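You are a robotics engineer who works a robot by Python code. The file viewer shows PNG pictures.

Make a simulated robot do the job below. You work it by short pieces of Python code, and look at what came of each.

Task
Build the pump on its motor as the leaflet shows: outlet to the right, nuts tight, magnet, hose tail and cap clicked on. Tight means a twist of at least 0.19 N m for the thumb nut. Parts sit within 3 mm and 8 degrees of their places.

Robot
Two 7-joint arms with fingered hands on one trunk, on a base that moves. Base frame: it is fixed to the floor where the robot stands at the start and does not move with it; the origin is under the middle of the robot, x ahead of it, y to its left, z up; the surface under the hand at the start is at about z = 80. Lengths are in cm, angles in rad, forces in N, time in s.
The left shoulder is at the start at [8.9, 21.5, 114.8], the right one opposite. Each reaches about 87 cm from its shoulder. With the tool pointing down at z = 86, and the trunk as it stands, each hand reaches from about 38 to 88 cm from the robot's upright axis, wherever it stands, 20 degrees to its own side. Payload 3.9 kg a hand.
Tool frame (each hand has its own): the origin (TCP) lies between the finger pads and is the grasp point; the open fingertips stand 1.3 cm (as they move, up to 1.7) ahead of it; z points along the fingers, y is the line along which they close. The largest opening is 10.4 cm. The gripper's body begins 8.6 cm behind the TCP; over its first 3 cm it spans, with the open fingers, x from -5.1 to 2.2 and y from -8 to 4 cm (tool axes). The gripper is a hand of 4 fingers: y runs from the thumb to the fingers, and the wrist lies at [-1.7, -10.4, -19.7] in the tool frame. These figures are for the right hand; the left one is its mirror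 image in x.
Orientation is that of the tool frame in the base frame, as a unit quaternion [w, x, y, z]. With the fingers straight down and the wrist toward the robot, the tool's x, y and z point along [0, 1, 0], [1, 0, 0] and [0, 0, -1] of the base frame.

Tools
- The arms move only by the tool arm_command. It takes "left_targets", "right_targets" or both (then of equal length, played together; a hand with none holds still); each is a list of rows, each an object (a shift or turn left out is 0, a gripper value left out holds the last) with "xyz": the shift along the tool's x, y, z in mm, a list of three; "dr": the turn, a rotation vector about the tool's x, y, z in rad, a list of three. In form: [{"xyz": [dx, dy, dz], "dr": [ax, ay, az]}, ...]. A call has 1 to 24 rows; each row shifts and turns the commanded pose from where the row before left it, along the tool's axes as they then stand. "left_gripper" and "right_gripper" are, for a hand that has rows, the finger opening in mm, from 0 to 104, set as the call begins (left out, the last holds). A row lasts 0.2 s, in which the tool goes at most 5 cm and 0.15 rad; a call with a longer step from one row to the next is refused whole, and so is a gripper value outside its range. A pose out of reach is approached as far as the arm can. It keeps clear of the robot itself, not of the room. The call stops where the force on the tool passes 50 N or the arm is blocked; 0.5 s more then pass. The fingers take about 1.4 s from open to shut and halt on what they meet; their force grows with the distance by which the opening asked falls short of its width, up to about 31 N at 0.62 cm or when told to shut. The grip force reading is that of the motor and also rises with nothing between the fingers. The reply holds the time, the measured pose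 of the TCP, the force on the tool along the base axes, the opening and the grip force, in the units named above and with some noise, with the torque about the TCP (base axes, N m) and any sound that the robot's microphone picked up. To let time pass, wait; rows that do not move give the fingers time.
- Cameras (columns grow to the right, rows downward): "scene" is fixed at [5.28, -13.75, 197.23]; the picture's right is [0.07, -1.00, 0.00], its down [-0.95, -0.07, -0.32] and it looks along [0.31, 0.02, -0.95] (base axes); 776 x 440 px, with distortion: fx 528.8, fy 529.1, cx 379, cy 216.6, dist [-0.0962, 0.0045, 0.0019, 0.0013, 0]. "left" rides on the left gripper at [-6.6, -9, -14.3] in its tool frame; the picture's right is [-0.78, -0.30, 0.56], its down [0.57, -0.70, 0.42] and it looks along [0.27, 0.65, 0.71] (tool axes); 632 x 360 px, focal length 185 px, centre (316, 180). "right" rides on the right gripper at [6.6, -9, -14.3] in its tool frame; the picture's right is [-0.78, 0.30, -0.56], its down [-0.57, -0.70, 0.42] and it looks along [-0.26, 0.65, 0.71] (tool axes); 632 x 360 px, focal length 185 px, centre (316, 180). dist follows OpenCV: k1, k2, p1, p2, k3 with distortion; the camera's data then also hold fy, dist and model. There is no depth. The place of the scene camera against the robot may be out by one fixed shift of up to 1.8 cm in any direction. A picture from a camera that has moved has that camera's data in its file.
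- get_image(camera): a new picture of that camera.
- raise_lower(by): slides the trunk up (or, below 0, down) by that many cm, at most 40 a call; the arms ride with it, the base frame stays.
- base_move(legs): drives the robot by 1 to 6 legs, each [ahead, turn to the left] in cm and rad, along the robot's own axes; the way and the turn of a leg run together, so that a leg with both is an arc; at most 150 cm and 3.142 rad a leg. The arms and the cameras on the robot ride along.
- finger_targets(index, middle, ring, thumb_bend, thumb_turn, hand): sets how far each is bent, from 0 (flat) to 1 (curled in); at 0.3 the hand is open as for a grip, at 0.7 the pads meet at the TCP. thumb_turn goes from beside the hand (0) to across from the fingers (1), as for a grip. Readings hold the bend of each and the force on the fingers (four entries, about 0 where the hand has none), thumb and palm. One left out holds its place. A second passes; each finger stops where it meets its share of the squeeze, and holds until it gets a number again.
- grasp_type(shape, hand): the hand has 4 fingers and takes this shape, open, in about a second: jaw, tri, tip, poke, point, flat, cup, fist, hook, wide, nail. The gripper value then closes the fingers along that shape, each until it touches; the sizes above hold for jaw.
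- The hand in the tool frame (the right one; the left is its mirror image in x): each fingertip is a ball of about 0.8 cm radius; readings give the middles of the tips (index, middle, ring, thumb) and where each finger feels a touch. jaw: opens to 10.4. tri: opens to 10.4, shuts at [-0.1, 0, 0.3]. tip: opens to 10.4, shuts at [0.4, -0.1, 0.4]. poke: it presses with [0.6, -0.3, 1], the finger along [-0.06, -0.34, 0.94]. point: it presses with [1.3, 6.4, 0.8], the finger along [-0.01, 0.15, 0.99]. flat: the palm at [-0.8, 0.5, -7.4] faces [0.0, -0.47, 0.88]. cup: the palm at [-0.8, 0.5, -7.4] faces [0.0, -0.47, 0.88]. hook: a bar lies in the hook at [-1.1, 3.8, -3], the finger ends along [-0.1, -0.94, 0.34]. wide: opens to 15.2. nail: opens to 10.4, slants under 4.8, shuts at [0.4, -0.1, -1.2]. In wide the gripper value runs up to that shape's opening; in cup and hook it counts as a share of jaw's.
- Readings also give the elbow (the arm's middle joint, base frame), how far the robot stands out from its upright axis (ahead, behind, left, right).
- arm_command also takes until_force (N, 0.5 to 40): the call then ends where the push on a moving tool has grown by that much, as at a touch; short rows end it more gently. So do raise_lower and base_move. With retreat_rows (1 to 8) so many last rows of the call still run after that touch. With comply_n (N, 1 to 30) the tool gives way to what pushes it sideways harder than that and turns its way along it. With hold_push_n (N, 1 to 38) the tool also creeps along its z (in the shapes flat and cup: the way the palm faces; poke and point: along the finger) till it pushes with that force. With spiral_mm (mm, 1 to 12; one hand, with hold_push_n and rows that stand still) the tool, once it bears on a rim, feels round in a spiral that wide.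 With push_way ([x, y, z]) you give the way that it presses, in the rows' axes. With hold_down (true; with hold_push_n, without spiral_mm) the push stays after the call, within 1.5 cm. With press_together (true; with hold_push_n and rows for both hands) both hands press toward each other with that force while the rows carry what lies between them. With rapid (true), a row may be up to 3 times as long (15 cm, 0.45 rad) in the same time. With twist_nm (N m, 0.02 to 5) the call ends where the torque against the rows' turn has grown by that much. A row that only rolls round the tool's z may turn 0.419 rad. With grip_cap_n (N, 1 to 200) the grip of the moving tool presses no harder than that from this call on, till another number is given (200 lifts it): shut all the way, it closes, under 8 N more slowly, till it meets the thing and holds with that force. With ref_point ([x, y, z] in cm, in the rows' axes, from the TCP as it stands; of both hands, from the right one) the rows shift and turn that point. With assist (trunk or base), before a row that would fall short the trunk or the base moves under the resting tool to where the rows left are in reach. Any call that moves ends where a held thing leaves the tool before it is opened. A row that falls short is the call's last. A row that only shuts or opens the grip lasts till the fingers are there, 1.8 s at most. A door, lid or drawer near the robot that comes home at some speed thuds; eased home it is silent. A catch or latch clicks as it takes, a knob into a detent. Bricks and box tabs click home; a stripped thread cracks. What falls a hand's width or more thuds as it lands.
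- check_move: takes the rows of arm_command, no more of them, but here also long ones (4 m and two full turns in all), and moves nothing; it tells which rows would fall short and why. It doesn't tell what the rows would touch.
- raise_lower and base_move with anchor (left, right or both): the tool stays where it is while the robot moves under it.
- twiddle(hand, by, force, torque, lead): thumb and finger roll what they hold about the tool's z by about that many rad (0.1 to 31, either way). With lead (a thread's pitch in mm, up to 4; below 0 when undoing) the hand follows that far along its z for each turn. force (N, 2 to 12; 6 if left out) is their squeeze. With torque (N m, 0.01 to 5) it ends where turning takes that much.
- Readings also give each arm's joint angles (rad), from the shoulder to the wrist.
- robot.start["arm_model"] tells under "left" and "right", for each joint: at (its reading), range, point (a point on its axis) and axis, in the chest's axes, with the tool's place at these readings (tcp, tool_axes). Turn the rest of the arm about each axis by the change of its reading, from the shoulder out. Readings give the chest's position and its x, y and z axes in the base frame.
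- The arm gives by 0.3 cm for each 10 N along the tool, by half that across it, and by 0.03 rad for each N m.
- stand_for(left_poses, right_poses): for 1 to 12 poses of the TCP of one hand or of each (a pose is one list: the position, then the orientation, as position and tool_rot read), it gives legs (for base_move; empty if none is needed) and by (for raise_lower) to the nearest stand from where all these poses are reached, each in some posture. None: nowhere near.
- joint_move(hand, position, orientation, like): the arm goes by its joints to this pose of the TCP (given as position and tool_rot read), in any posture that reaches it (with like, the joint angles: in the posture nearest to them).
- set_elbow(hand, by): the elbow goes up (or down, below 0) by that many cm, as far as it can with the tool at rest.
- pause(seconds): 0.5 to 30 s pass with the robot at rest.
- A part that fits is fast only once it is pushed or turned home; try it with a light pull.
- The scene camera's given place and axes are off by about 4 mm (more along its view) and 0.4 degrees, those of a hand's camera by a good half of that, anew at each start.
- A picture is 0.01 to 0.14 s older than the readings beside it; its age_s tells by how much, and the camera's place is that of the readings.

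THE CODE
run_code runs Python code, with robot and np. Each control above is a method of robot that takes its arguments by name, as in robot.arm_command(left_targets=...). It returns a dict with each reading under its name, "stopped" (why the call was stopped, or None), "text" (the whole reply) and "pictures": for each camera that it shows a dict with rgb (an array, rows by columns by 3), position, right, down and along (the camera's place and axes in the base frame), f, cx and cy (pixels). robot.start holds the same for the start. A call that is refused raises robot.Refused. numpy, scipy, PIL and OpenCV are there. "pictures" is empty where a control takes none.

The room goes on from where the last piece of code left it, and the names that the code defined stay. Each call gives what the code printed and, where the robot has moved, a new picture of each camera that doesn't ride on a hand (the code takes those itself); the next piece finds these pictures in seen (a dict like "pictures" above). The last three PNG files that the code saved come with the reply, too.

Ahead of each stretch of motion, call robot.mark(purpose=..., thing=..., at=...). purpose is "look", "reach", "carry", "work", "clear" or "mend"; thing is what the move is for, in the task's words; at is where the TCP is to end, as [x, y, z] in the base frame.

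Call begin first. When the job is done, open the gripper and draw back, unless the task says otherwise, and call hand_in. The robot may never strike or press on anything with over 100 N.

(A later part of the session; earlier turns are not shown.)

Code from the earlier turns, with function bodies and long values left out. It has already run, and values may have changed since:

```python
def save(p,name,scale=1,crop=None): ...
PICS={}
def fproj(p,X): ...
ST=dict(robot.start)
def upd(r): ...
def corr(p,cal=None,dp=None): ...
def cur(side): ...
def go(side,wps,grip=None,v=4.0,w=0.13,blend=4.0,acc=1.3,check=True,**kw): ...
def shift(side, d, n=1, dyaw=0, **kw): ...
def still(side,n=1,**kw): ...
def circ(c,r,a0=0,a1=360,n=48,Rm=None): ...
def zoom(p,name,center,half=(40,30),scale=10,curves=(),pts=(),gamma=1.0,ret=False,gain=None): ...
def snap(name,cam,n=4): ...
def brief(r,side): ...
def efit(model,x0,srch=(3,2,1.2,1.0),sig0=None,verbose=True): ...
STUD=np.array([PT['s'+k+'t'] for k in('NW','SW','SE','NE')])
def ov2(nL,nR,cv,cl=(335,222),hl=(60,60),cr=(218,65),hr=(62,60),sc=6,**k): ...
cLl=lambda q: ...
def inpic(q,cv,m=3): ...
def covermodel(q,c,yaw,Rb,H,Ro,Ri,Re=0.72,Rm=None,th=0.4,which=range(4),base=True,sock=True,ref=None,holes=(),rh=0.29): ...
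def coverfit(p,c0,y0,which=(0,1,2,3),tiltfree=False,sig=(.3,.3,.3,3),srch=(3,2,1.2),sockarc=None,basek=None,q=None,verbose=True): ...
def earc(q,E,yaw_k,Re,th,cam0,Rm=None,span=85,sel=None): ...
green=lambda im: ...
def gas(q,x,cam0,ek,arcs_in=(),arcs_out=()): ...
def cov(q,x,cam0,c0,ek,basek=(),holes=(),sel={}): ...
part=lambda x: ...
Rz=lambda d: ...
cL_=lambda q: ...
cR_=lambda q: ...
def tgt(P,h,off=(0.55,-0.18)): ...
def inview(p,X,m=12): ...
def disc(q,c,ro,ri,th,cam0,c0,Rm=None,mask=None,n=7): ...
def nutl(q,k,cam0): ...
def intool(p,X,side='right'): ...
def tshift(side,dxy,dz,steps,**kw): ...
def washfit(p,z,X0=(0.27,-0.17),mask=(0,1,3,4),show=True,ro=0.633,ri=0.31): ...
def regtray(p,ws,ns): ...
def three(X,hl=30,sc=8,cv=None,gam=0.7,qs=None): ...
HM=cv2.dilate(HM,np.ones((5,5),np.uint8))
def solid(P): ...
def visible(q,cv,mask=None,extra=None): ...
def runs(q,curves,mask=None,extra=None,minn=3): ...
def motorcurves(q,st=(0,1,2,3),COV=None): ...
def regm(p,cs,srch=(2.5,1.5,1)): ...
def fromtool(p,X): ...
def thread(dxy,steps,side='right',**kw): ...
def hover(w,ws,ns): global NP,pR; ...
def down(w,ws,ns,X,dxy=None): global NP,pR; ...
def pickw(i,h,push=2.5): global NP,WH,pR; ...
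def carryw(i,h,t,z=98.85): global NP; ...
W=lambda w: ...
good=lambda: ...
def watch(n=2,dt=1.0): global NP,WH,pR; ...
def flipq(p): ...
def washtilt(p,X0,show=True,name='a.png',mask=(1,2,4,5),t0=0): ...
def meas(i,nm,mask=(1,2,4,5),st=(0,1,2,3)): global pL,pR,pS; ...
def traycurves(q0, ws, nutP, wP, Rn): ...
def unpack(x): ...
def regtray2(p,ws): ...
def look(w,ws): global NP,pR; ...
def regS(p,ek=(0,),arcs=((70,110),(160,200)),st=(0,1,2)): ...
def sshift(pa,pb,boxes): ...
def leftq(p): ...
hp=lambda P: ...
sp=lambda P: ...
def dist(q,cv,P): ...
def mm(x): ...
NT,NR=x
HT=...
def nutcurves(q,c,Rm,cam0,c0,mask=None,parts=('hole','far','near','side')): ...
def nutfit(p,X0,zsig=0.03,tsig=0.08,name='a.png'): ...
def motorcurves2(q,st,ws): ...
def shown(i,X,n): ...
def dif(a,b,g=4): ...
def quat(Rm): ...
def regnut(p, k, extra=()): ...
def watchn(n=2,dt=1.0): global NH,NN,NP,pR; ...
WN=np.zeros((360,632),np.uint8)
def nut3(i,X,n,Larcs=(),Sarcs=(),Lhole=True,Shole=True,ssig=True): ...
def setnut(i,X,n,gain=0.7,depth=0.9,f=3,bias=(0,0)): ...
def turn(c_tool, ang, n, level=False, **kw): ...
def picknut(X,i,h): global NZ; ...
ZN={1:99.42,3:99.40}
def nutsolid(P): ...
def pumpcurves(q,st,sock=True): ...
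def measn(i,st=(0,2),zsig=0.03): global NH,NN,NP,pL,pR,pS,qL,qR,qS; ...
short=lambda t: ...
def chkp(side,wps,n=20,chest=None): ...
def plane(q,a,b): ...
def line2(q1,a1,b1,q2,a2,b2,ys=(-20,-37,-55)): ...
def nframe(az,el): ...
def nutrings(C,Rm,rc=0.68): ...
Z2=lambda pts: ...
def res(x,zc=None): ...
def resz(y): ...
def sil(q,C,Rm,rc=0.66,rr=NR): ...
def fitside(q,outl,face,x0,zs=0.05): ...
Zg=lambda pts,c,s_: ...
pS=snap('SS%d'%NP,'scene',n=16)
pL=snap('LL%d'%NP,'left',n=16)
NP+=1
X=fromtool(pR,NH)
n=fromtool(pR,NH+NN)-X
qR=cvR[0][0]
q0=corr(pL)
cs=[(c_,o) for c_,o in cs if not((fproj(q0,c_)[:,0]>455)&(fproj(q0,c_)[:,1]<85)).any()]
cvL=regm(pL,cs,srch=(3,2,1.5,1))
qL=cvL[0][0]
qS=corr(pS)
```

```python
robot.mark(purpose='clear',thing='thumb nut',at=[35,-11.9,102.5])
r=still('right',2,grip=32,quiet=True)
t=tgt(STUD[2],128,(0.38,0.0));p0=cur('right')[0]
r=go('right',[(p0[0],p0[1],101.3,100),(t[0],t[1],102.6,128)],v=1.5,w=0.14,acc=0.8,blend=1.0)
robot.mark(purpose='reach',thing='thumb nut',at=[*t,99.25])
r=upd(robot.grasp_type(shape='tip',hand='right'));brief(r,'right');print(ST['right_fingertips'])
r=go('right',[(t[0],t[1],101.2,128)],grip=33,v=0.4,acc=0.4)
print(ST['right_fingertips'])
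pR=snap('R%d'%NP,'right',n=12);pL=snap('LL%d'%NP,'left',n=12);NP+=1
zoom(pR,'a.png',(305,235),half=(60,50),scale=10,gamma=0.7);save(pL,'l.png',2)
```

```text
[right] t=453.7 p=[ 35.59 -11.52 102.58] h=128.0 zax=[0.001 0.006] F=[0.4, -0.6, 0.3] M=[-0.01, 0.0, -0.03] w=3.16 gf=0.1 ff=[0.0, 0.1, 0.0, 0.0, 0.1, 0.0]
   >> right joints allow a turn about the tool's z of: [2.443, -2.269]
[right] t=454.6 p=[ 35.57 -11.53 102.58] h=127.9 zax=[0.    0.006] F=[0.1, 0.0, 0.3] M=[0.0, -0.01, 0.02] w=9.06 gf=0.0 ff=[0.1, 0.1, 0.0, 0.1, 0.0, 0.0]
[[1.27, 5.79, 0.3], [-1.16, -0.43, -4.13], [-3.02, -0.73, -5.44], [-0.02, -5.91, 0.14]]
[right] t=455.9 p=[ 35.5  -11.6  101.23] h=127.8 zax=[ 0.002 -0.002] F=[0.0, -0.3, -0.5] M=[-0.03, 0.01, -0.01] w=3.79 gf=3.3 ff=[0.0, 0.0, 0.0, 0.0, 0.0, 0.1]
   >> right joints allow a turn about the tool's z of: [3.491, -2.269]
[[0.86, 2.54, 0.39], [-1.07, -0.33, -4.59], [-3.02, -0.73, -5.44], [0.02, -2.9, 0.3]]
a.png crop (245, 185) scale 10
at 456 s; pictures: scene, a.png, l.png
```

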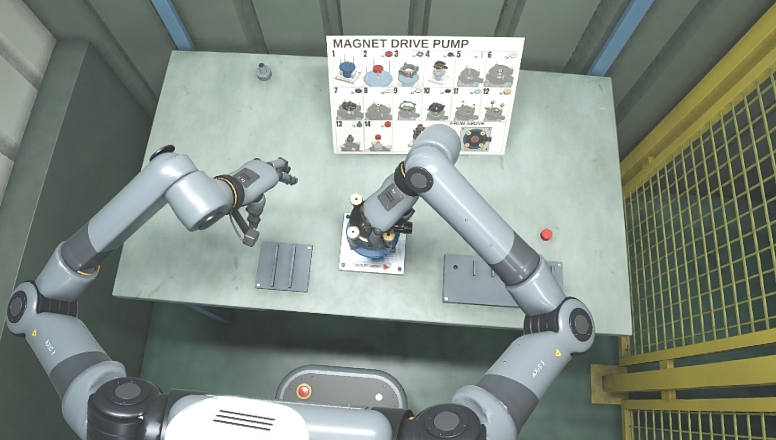

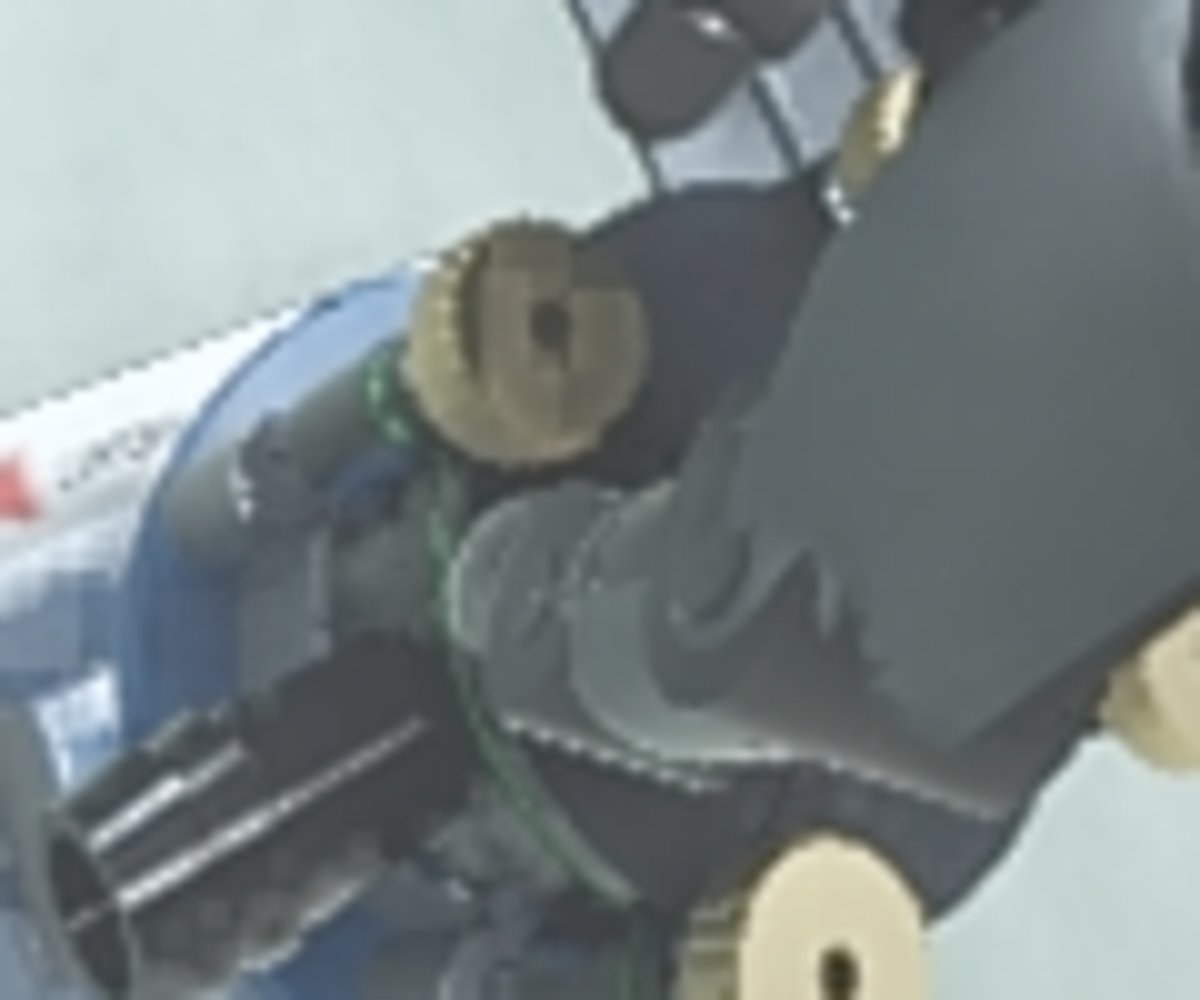

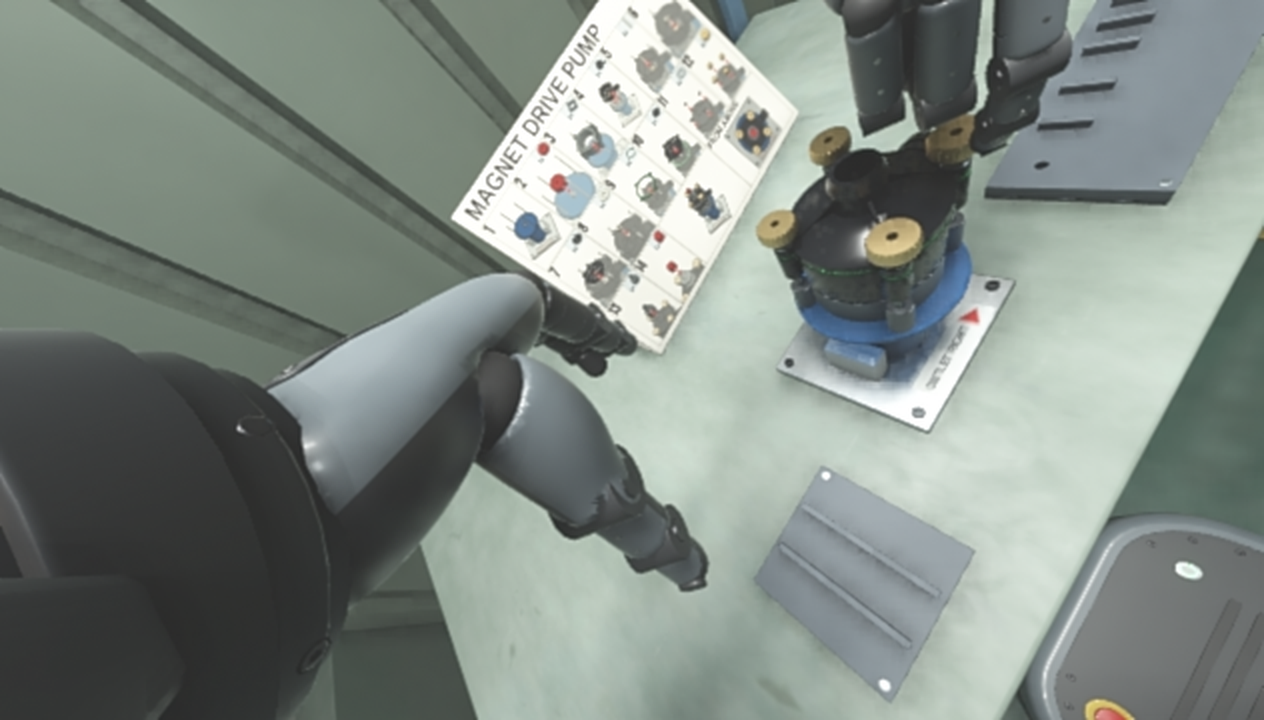

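```python
LREF=PICS['LL136'] if 'LL136' in PICS and 'dp' in PICS['LL136'] else [PICS[k] for k in PICS if k.startswith('LL') and 'dp' in PICS[k]][-1]
def leftq(p):
    q=corr(LREF);s=sshift(LREF,p,[(459,206),(394,181),(496,143),(413,237),(425,178),(450,157)]);
    q=dict(q);q['rgb']=p['rgb'];q['cx']+=np.median(s,0)[0];q['cy']+=np.median(s,0)[1];q['_c']=1;return q
def nutz(q,j,z0,parts=('hole','far','near'),free=0.02):
    c0=np.array([*STUD[j][:2],z0]);cam0=np.array(q['position'])
    m=lambda x:nutcurves(q,x,np.eye(3),cam0,c0,parts=parts)
    x=efit(m,c0,sig0=[free,free,.5],srch=(2.5,1.5,1),verbose=False);return x,[c_[1] for c_ in m(x)]
def heights(z0s,show=True):
    global qL,pL,NP
    pL=snap('LL%d'%NP,'left',n=10);NP+=1;qL=leftq(pL);cv=[];out={}
    for j,z0 in z0s.items():
        x,c_=nutz(qL,j,z0);cv+=c_;out[j]=x[2];print(j,x-[*STUD[j][:2],0])
    if show: zoom(qL,'b.png',(440,105),half=(70,52),scale=10,gamma=0.7,curves=cv)
    return out
hs=heights({0:99.4,1:99.4,2:99.4,3:99.4})
ZN[2]=99.42
def intoolnut(j):
    global pR,NP,qR
    pR=snap('R%d'%NP,'right',n=10);NP+=1
    q0=corr(pR);cs=runs(q0,pumpcurves(q0,(),sock=False),HT|WN|HM,extra=nutsolid);cvR=regm(pR,cs,srch=(3,2,1.5,1));qR=cvR[0][0]
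    X=intool(pR,[*STUD[j][:2],ZN[j]]);print('dp',pR['dp'][:3].round(2),'nut top in tool',X)
    zoom(qR,'a.png',(305,240),half=(70,55),scale=9,gamma=0.7,curves=[c_[1] for c_ in cvR]);return X
X=intoolnut(2);print(ST['right_fingertips'])
```

```text
0 [ 0.018  0.014 99.412]
1 [ 0.004  0.006 99.396]
2 [ 0.002 -0.001 99.408]
3 [ 0.019  0.011 99.37 ]
b.png crop (370, 53) scale 10
dp [-0.17  0.04  0.14] nut top in tool [0.353 0.132 1.735]
a.png crop (235, 185) scale 9
[[0.86, 2.54, 0.39], [-1.07, -0.33, -4.59], [-3.02, -0.73, -5.44], [0.02, -2.9, 0.3]]
at 456 s; pictures: b.png, a.png
```

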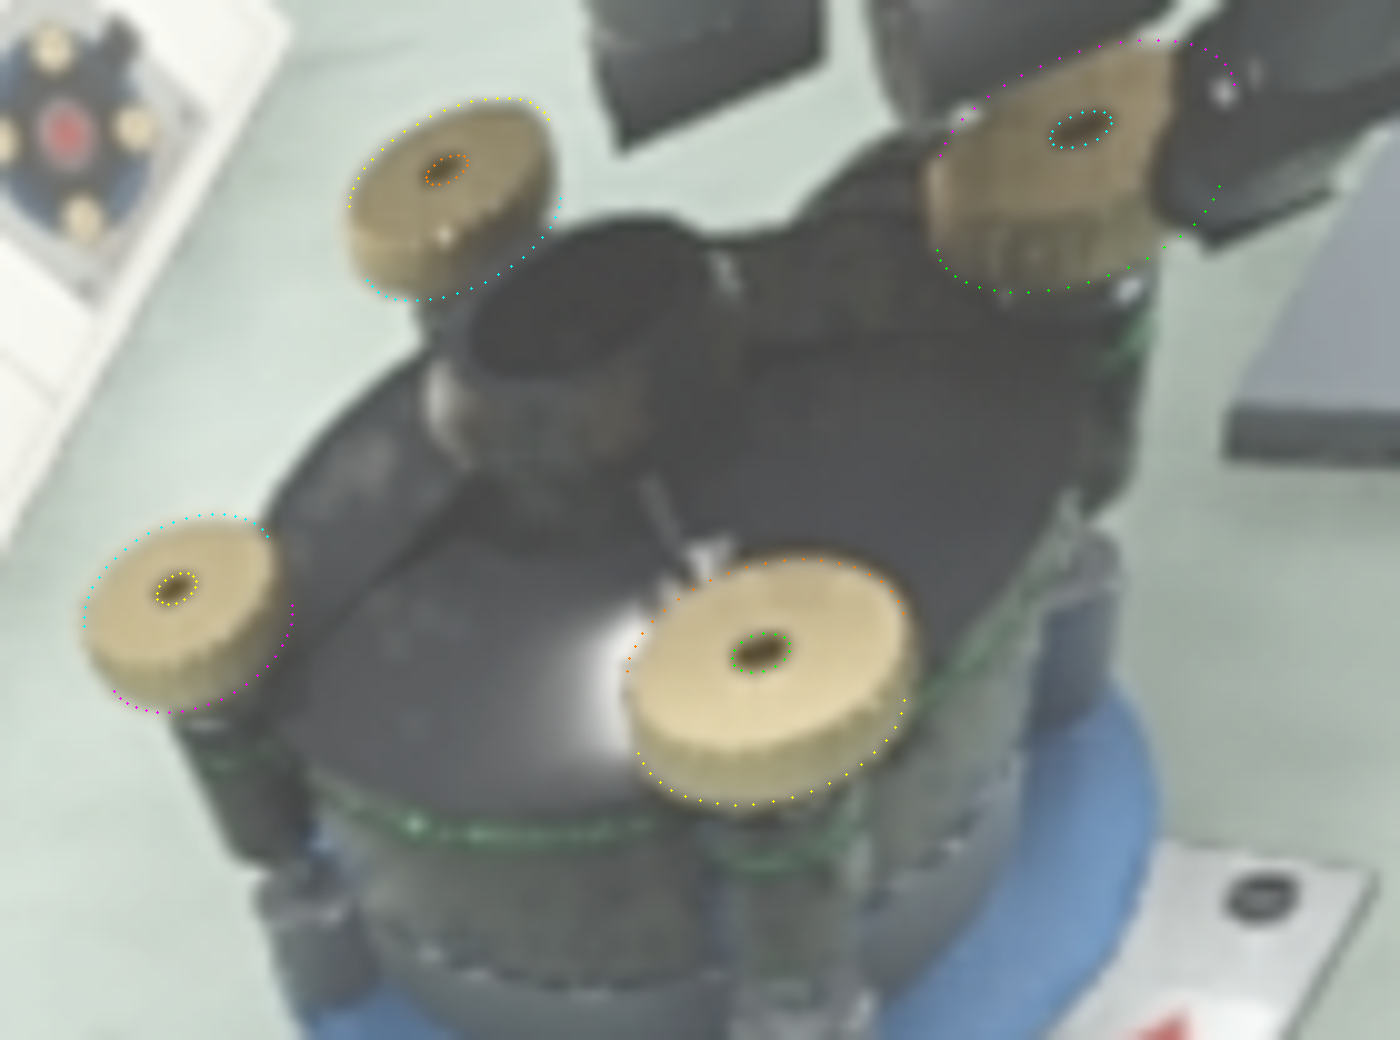

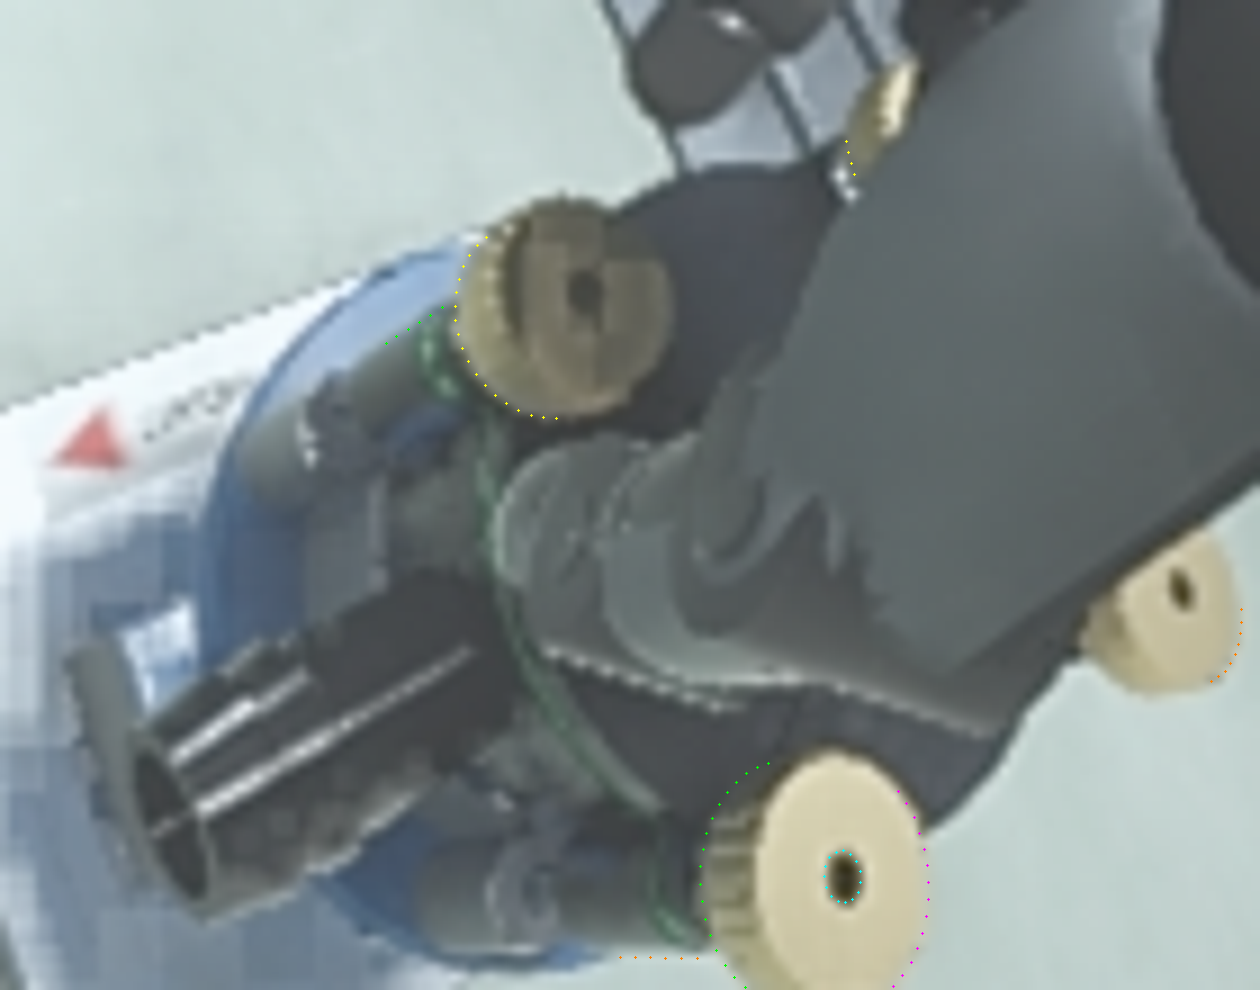

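```python
def downto(X,zt=-0.17):
    d=X[2]-zt
    return tshift('right',(X[0]-0.35,X[1]-0.06),0,[d*0.25,d*0.55,d*0.8,d],until_force=2.5)
r=downto(X)
robot.mark(purpose='work',thing='thumb nut (run down and tighten)',at=list(cur('right')[0]-[0,0,0.45]))
r=upd(robot.twiddle(hand='right',by=6.28,force=6,torque=0.26,lead=0.8));brief(r,'right');print(r['text'][-900:])
pR=snap('R%d'%NP,'right',n=10);NP+=1
zoom(pR,'a.png',(305,220),half=(40,35),scale=12,gamma=0.7)
hs=heights({2:99.3})
```

```text
[right] t=457.2 p=[ 35.43 -11.39  99.32] h=127.8 zax=[ 0.001 -0.001] F=[-0.2, -0.1, -0.6] M=[-0.02, 0.01, -0.05] w=3.33 gf=0.0 ff=[0.0, 0.0, 0.0, 0.1, 0.1, 0.0]
   >> right joints allow a turn about the tool's z of: [2.618, -2.269]
[right] t=499.8 p=[ 35.52 -11.66 100.66] h=-26.2 zax=[ 0.003 -0.001] F=[0.07, 0.79, 1.14] M=[0.01, 0.03, 0.01] w=0.01 gf=2.7 ff=[3.4, 0.0, 0.0, 0.1, 3.9, 0.1]
   touch [[0.32, 0.68, 1.17], None, None, [-0.47, -1.39, 1.17]]
   >> fingers rolled: 5.411 | strokes: 5 | stopped: the grip shut on nothing
.67]
right_tool_rot: [0.001, 0.849, 0.528, 0.001]
right_wrist_force: [0.1, 0.5, -0.2]
right_mean force: [0.07, 0.79, 1.14]
right_moment: [0.01, 0.03, 0.01]
right_grip_width: 0.01
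right_finger_force: 2.7
right_shape: tip
right_bend: [0.69, 0.98, 1.0, 0.69, 1.0]
right_finger forces: [3.4, 0.0, 0.0, 0.1, 3.9, 0.1]
right_fingertips: [[0.7, 0.45, 0.39], [-1.12, -0.3, -5.32], [-2.98, -0.58, -6.12], [-0.09, -1.29, 0.36]]
right_touch: [[0.32, 0.68, 1.17], -, -, [-0.47, -1.39, 1.17]]
right_joint angles: [0.696, 0.871, -0.956, 2.449, 0.456, -2.009, 1.749]
right_elbow: [16.31, -40.58, 109.5]
trunk travel left (down, up): [-68.2, 25.8]
robot x, y, heading: [-10.14, -0.23, 0.0]
stands out: [56.7, 23.5, 52.9, 47.8]
chest position: [-9.86, -0.02, 122.9]
chest axes: [[1.0, 0.0004, -0.0001], [-0.0004, 1.0, -0.0002], [0.0001, 0.0002, 1.0]]
fingers rolled: 5.411
strokes: 5
stopped: the grip shut on nothing
a.png crop (265, 185) scale 12
2 [ 0.001 -0.    99.416]
b.png crop (370, 53) scale 10
at 500 s; pictures: scene, a.png, b.png
```

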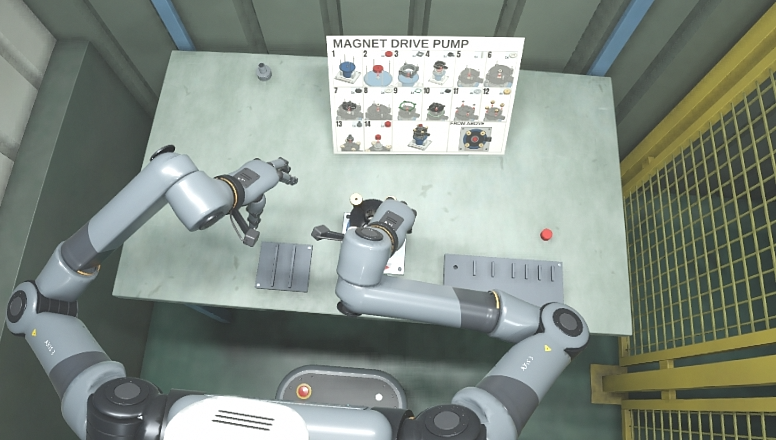

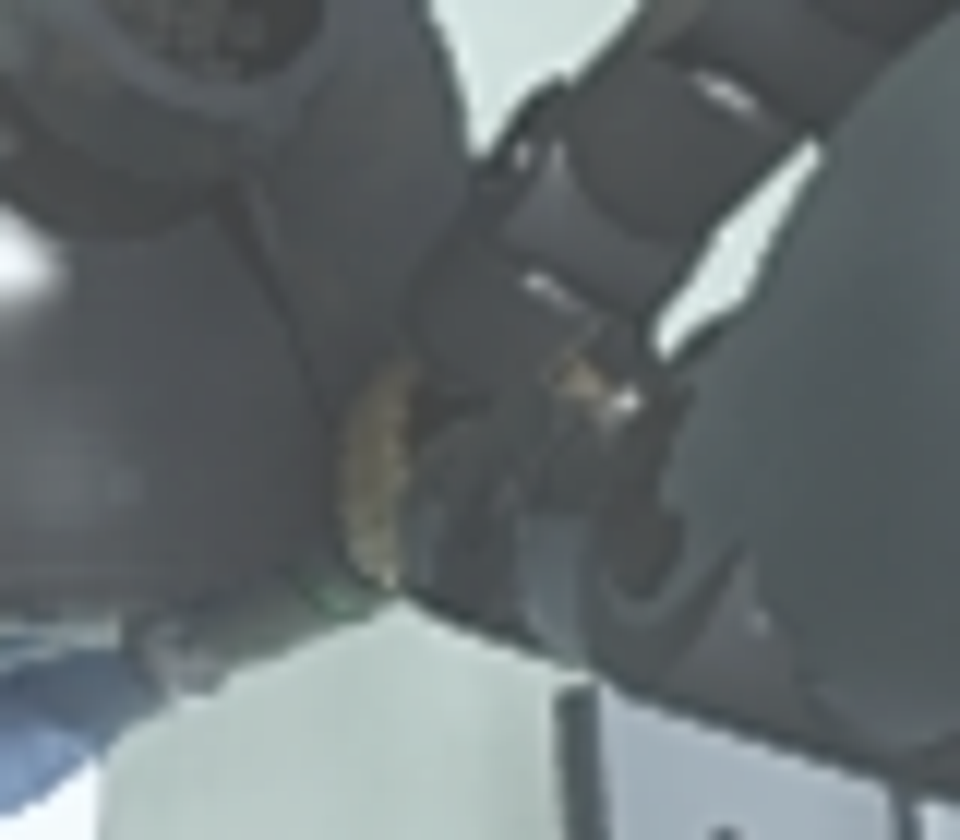

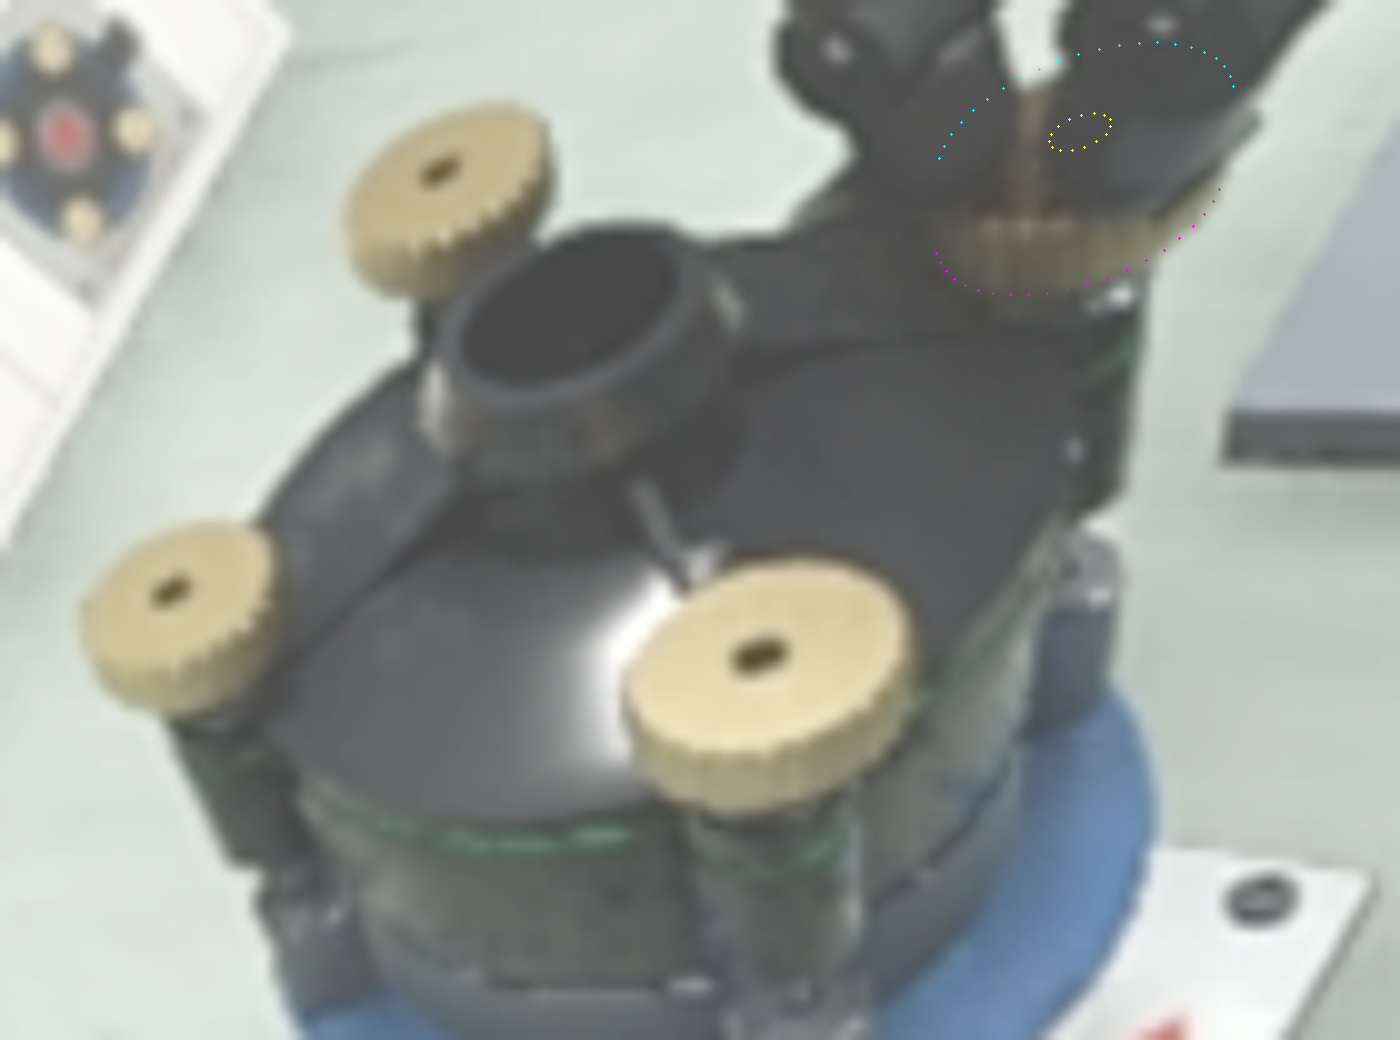

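```python
t=tgt(STUD[2],150,(0.36,0.05));p0=cur('right')[0]
robot.mark(purpose='mend',thing='thumb nut (grip slipped off)',at=[*t,99.3])
wr=[(p0[0],p0[1],102.4,-24),(p0[0],p0[1],102.8,60),(t[0],t[1],102.4,140),(t[0],t[1],101.2,150)]
print(chkp('right',wr))
r=shift('right',[0,0,0.8],n=1,quiet=True)
r=go('right',wr,grip=33,v=2,w=0.145,acc=1.0,blend=0.5)
hs=heights({0:99.4,1:99.4,2:99.4,3:99.4});X=intoolnut(2)
```

```text
OK
[right] t=505.6 p=[ 35.44 -11.46 101.1 ] h=150.1 zax=[-0.001 -0.004] F=[0.2, -0.1, -0.7] M=[0.02, 0.01, -0.01] w=3.4 gf=0.0 ff=[0.1, 0.0, 0.1, 0.0, 0.0, 0.0]
   >> right joints allow a turn about the tool's z of: [2.967, -1.92]
0 [ 0.022  0.019 99.424]
1 [-0.001  0.003 99.378]
2 [ 0.001  0.    99.391]
3 [ 0.018  0.01  99.387]
b.png crop (370, 53) scale 10
dp [ 0.01 -0.09 -0.04] nut top in tool [0.377 0.107 1.687]
a.png crop (235, 185) scale 9
at 506 s; pictures: scene, b.png, a.png
```

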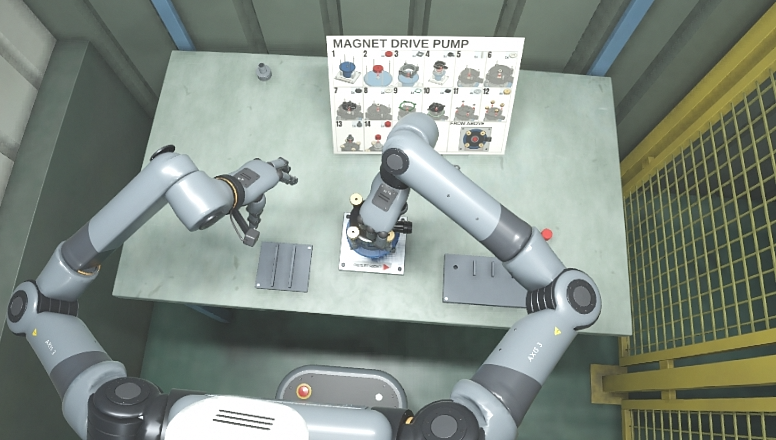

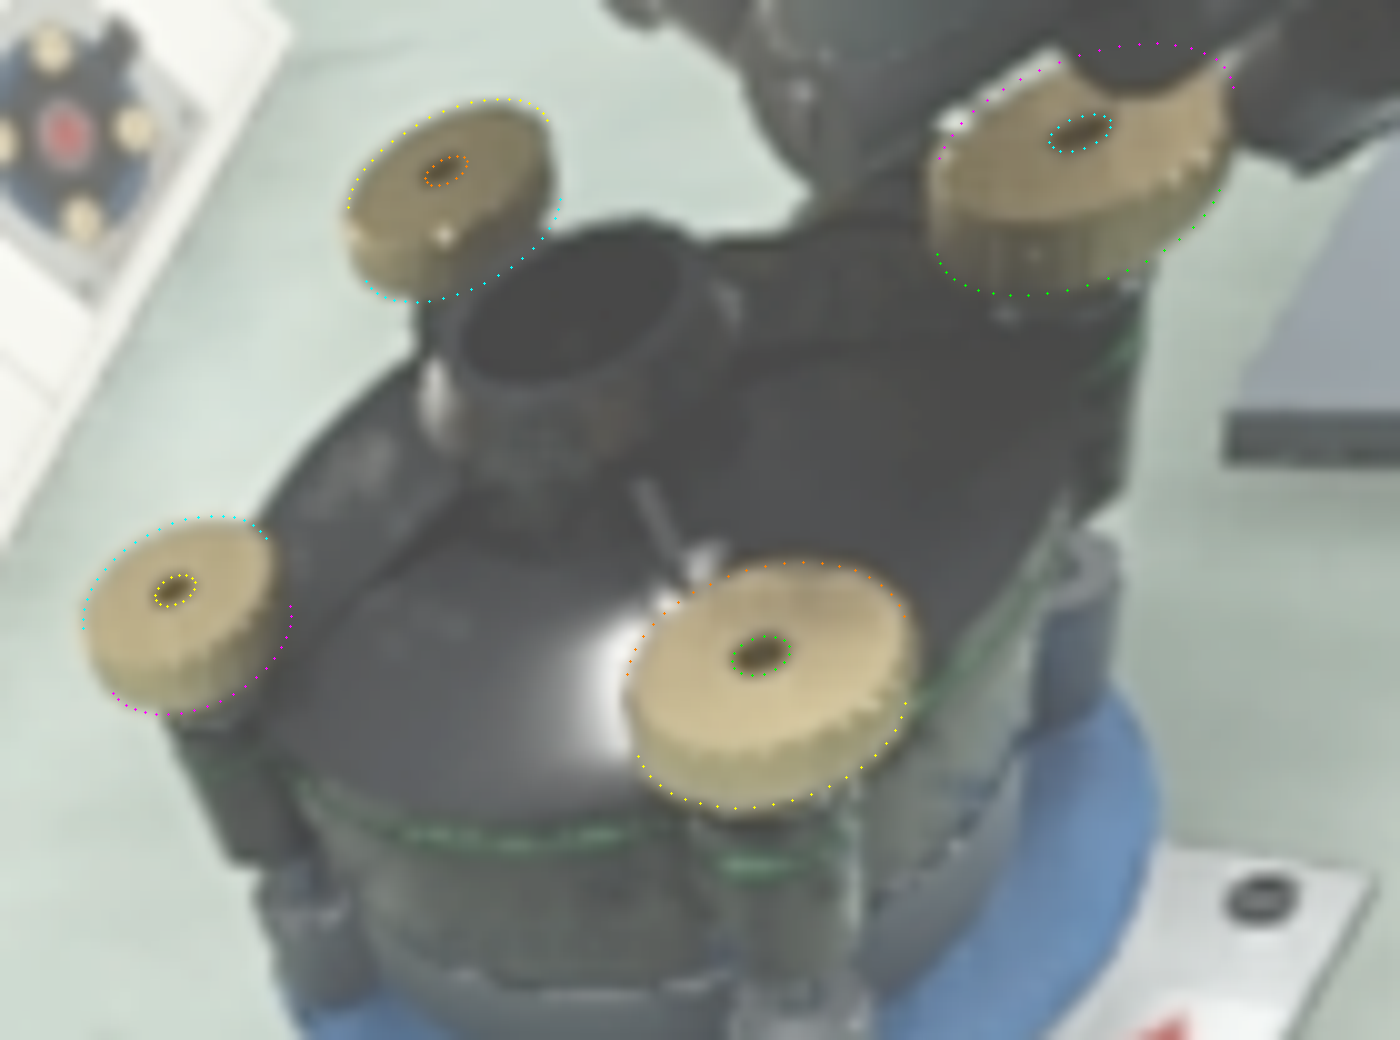

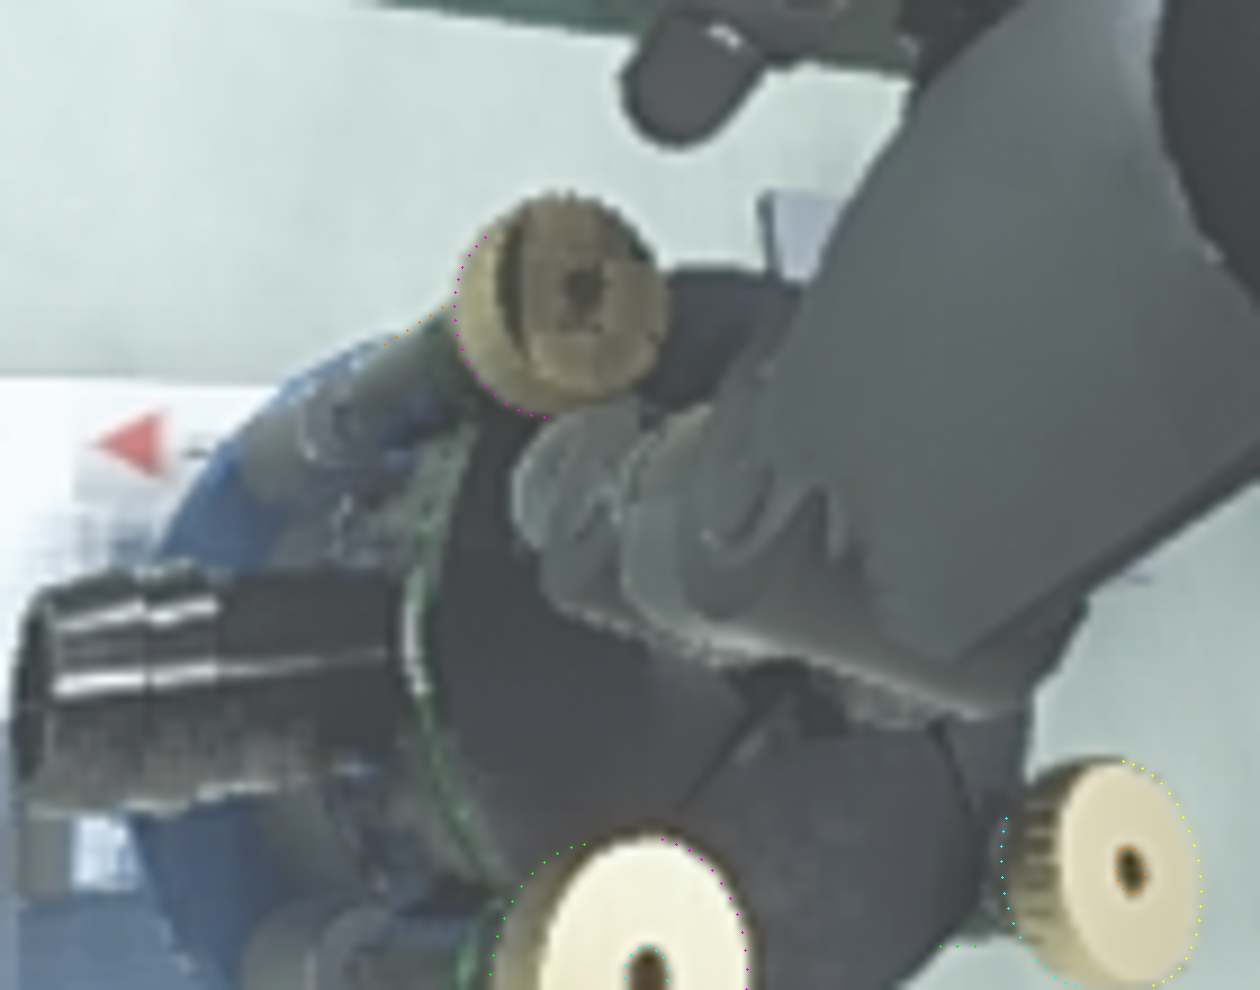

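```python
print([k for k in PICS][-12:])
ims=[]
for key,j in(('R138',0),(list(k for k in PICS if k.startswith('R1'))[-1],0)):
    p=PICS[key];print(key,p.get('dp'));q=corr(p);q['_c']=1;c=STUD[j][:2]
    cv=[circ([*c,99.4],NR,n=36),circ([*c,98.41],NR,n=36),circ([*c,97.87],0.66,n=24),circ([*c,97.43],0.62,n=24)]
    ims.append(np.vstack([zoom(q,'',[*c,98.2],half=(22,16),scale=16,gamma=0.6,ret=True,curves=cv),zoom(q,'',[*c,98.2],half=(22,16),scale=16,gamma=0.6,ret=True)]))
save(np.hstack(ims),'a.png')
```

```text
['SS141', 'LL141', 'R142', 'R143', 'R144', 'LL144', 'LL145', 'R146', 'R147', 'LL148', 'LL149', 'R150']
R138 None
crop (-1137, 5585) scale 16
crop (-1137, 5585) scale 16
R150 [ 0.015 -0.091 -0.044 -0.001 -0.002  0.001]
crop (330, 266) scale 16
crop (330, 266) scale 16
at 506 s; pictures: a.png
```

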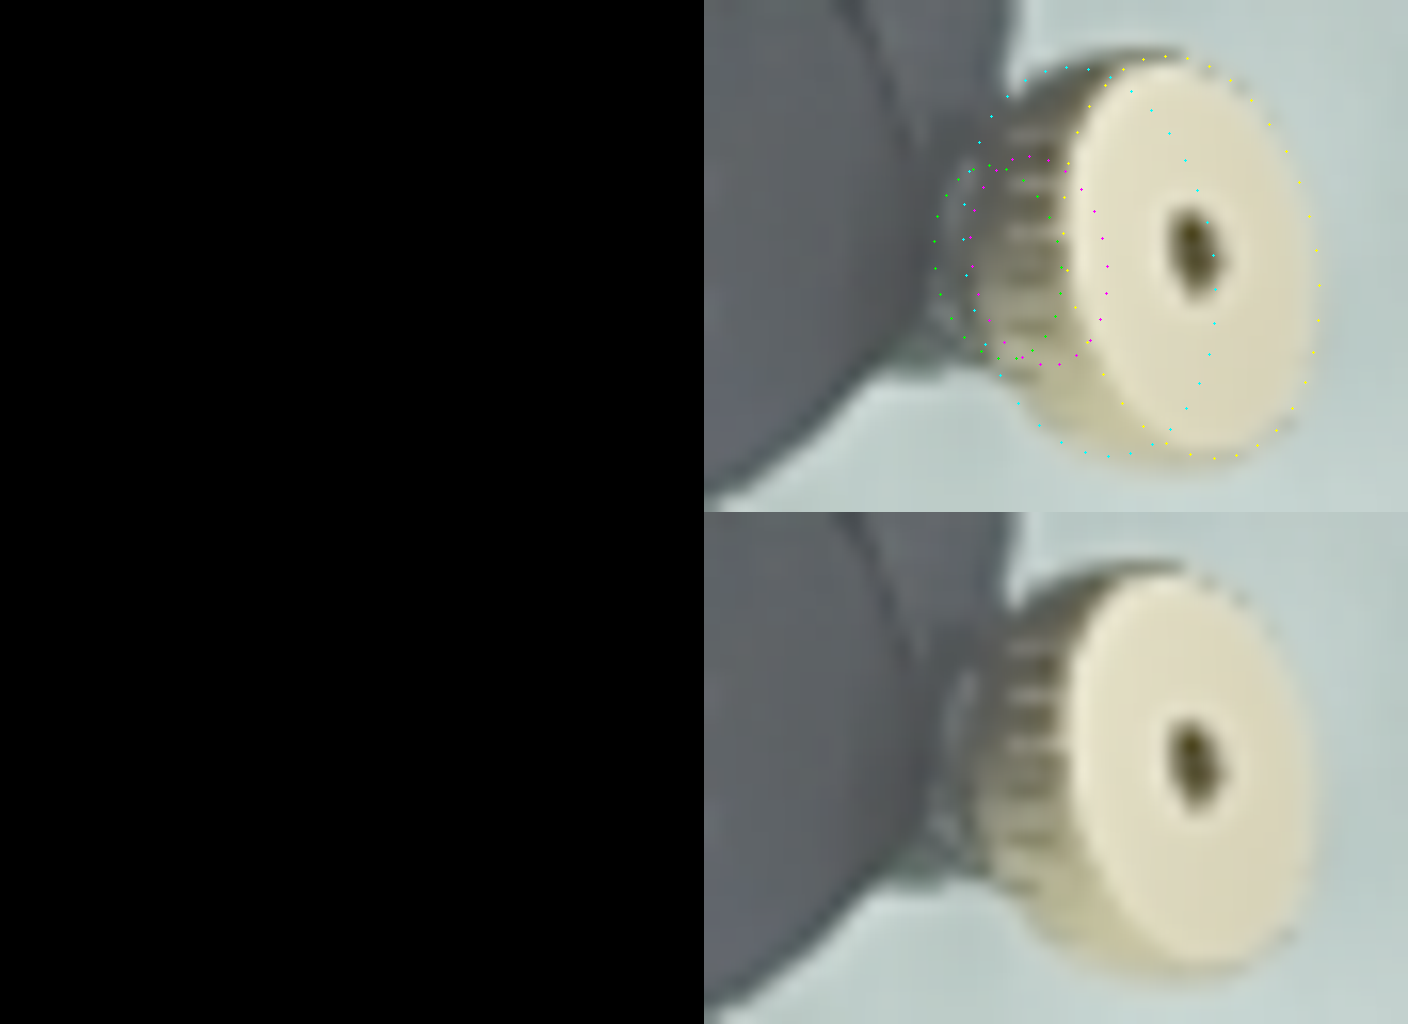

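```python
robot.mark(purpose='reach',thing='thumb nut',at=list(cur('right')[0]-[0,0,1.9]))
r=downto(X,-0.2)
robot.mark(purpose='work',thing='thumb nut (run down)',at=list(cur('right')[0]))
r=upd(robot.twiddle(hand='right',by=0.8,force=6));brief(r,'right');print(ST['right_fingertips'],ST['right_bend'])
pR=snap('R%d'%NP,'right',n=10);NP+=1
zoom(pR,'a.png',(305,220),half=(40,35),scale=12,gamma=0.7)
hs=heights({2:99.35})
```

```text
[right] t=506.8 p=[ 35.43 -11.4   99.22] h=150.0 zax=[-0.002 -0.005] F=[1.1, -0.7, -0.1] M=[0.02, -0.02, -0.03] w=3.4 gf=0.0 ff=[0.1, 0.0, 0.1, 0.0, 0.1, 0.0]
   >> right joints allow a turn about the tool's z of: [2.967, -1.92]
[right] t=513.6 p=[ 35.36 -11.42  99.34] h=104.3 zax=[-0.003 -0.004] F=[0.66, -0.8, 0.19] M=[0.0, -0.03, 0.01] w=3.24 gf=0.0 ff=[0.0, 0.0, 0.0, 0.1, 0.1, 0.0]
   >> fingers rolled: 0.803 | strokes: 1
[[0.89, 2.26, 0.41], [-1.1, -0.32, -4.59], [-3.03, -0.7, -5.4], [0.0, -2.51, 0.3]] [0.58, 0.93, 0.95, 0.58, 1.0]
a.png crop (265, 185) scale 12
2 [ 0.003  0.001 99.566]
b.png crop (370, 53) scale 10
at 514 s; pictures: scene, a.png, b.png
```

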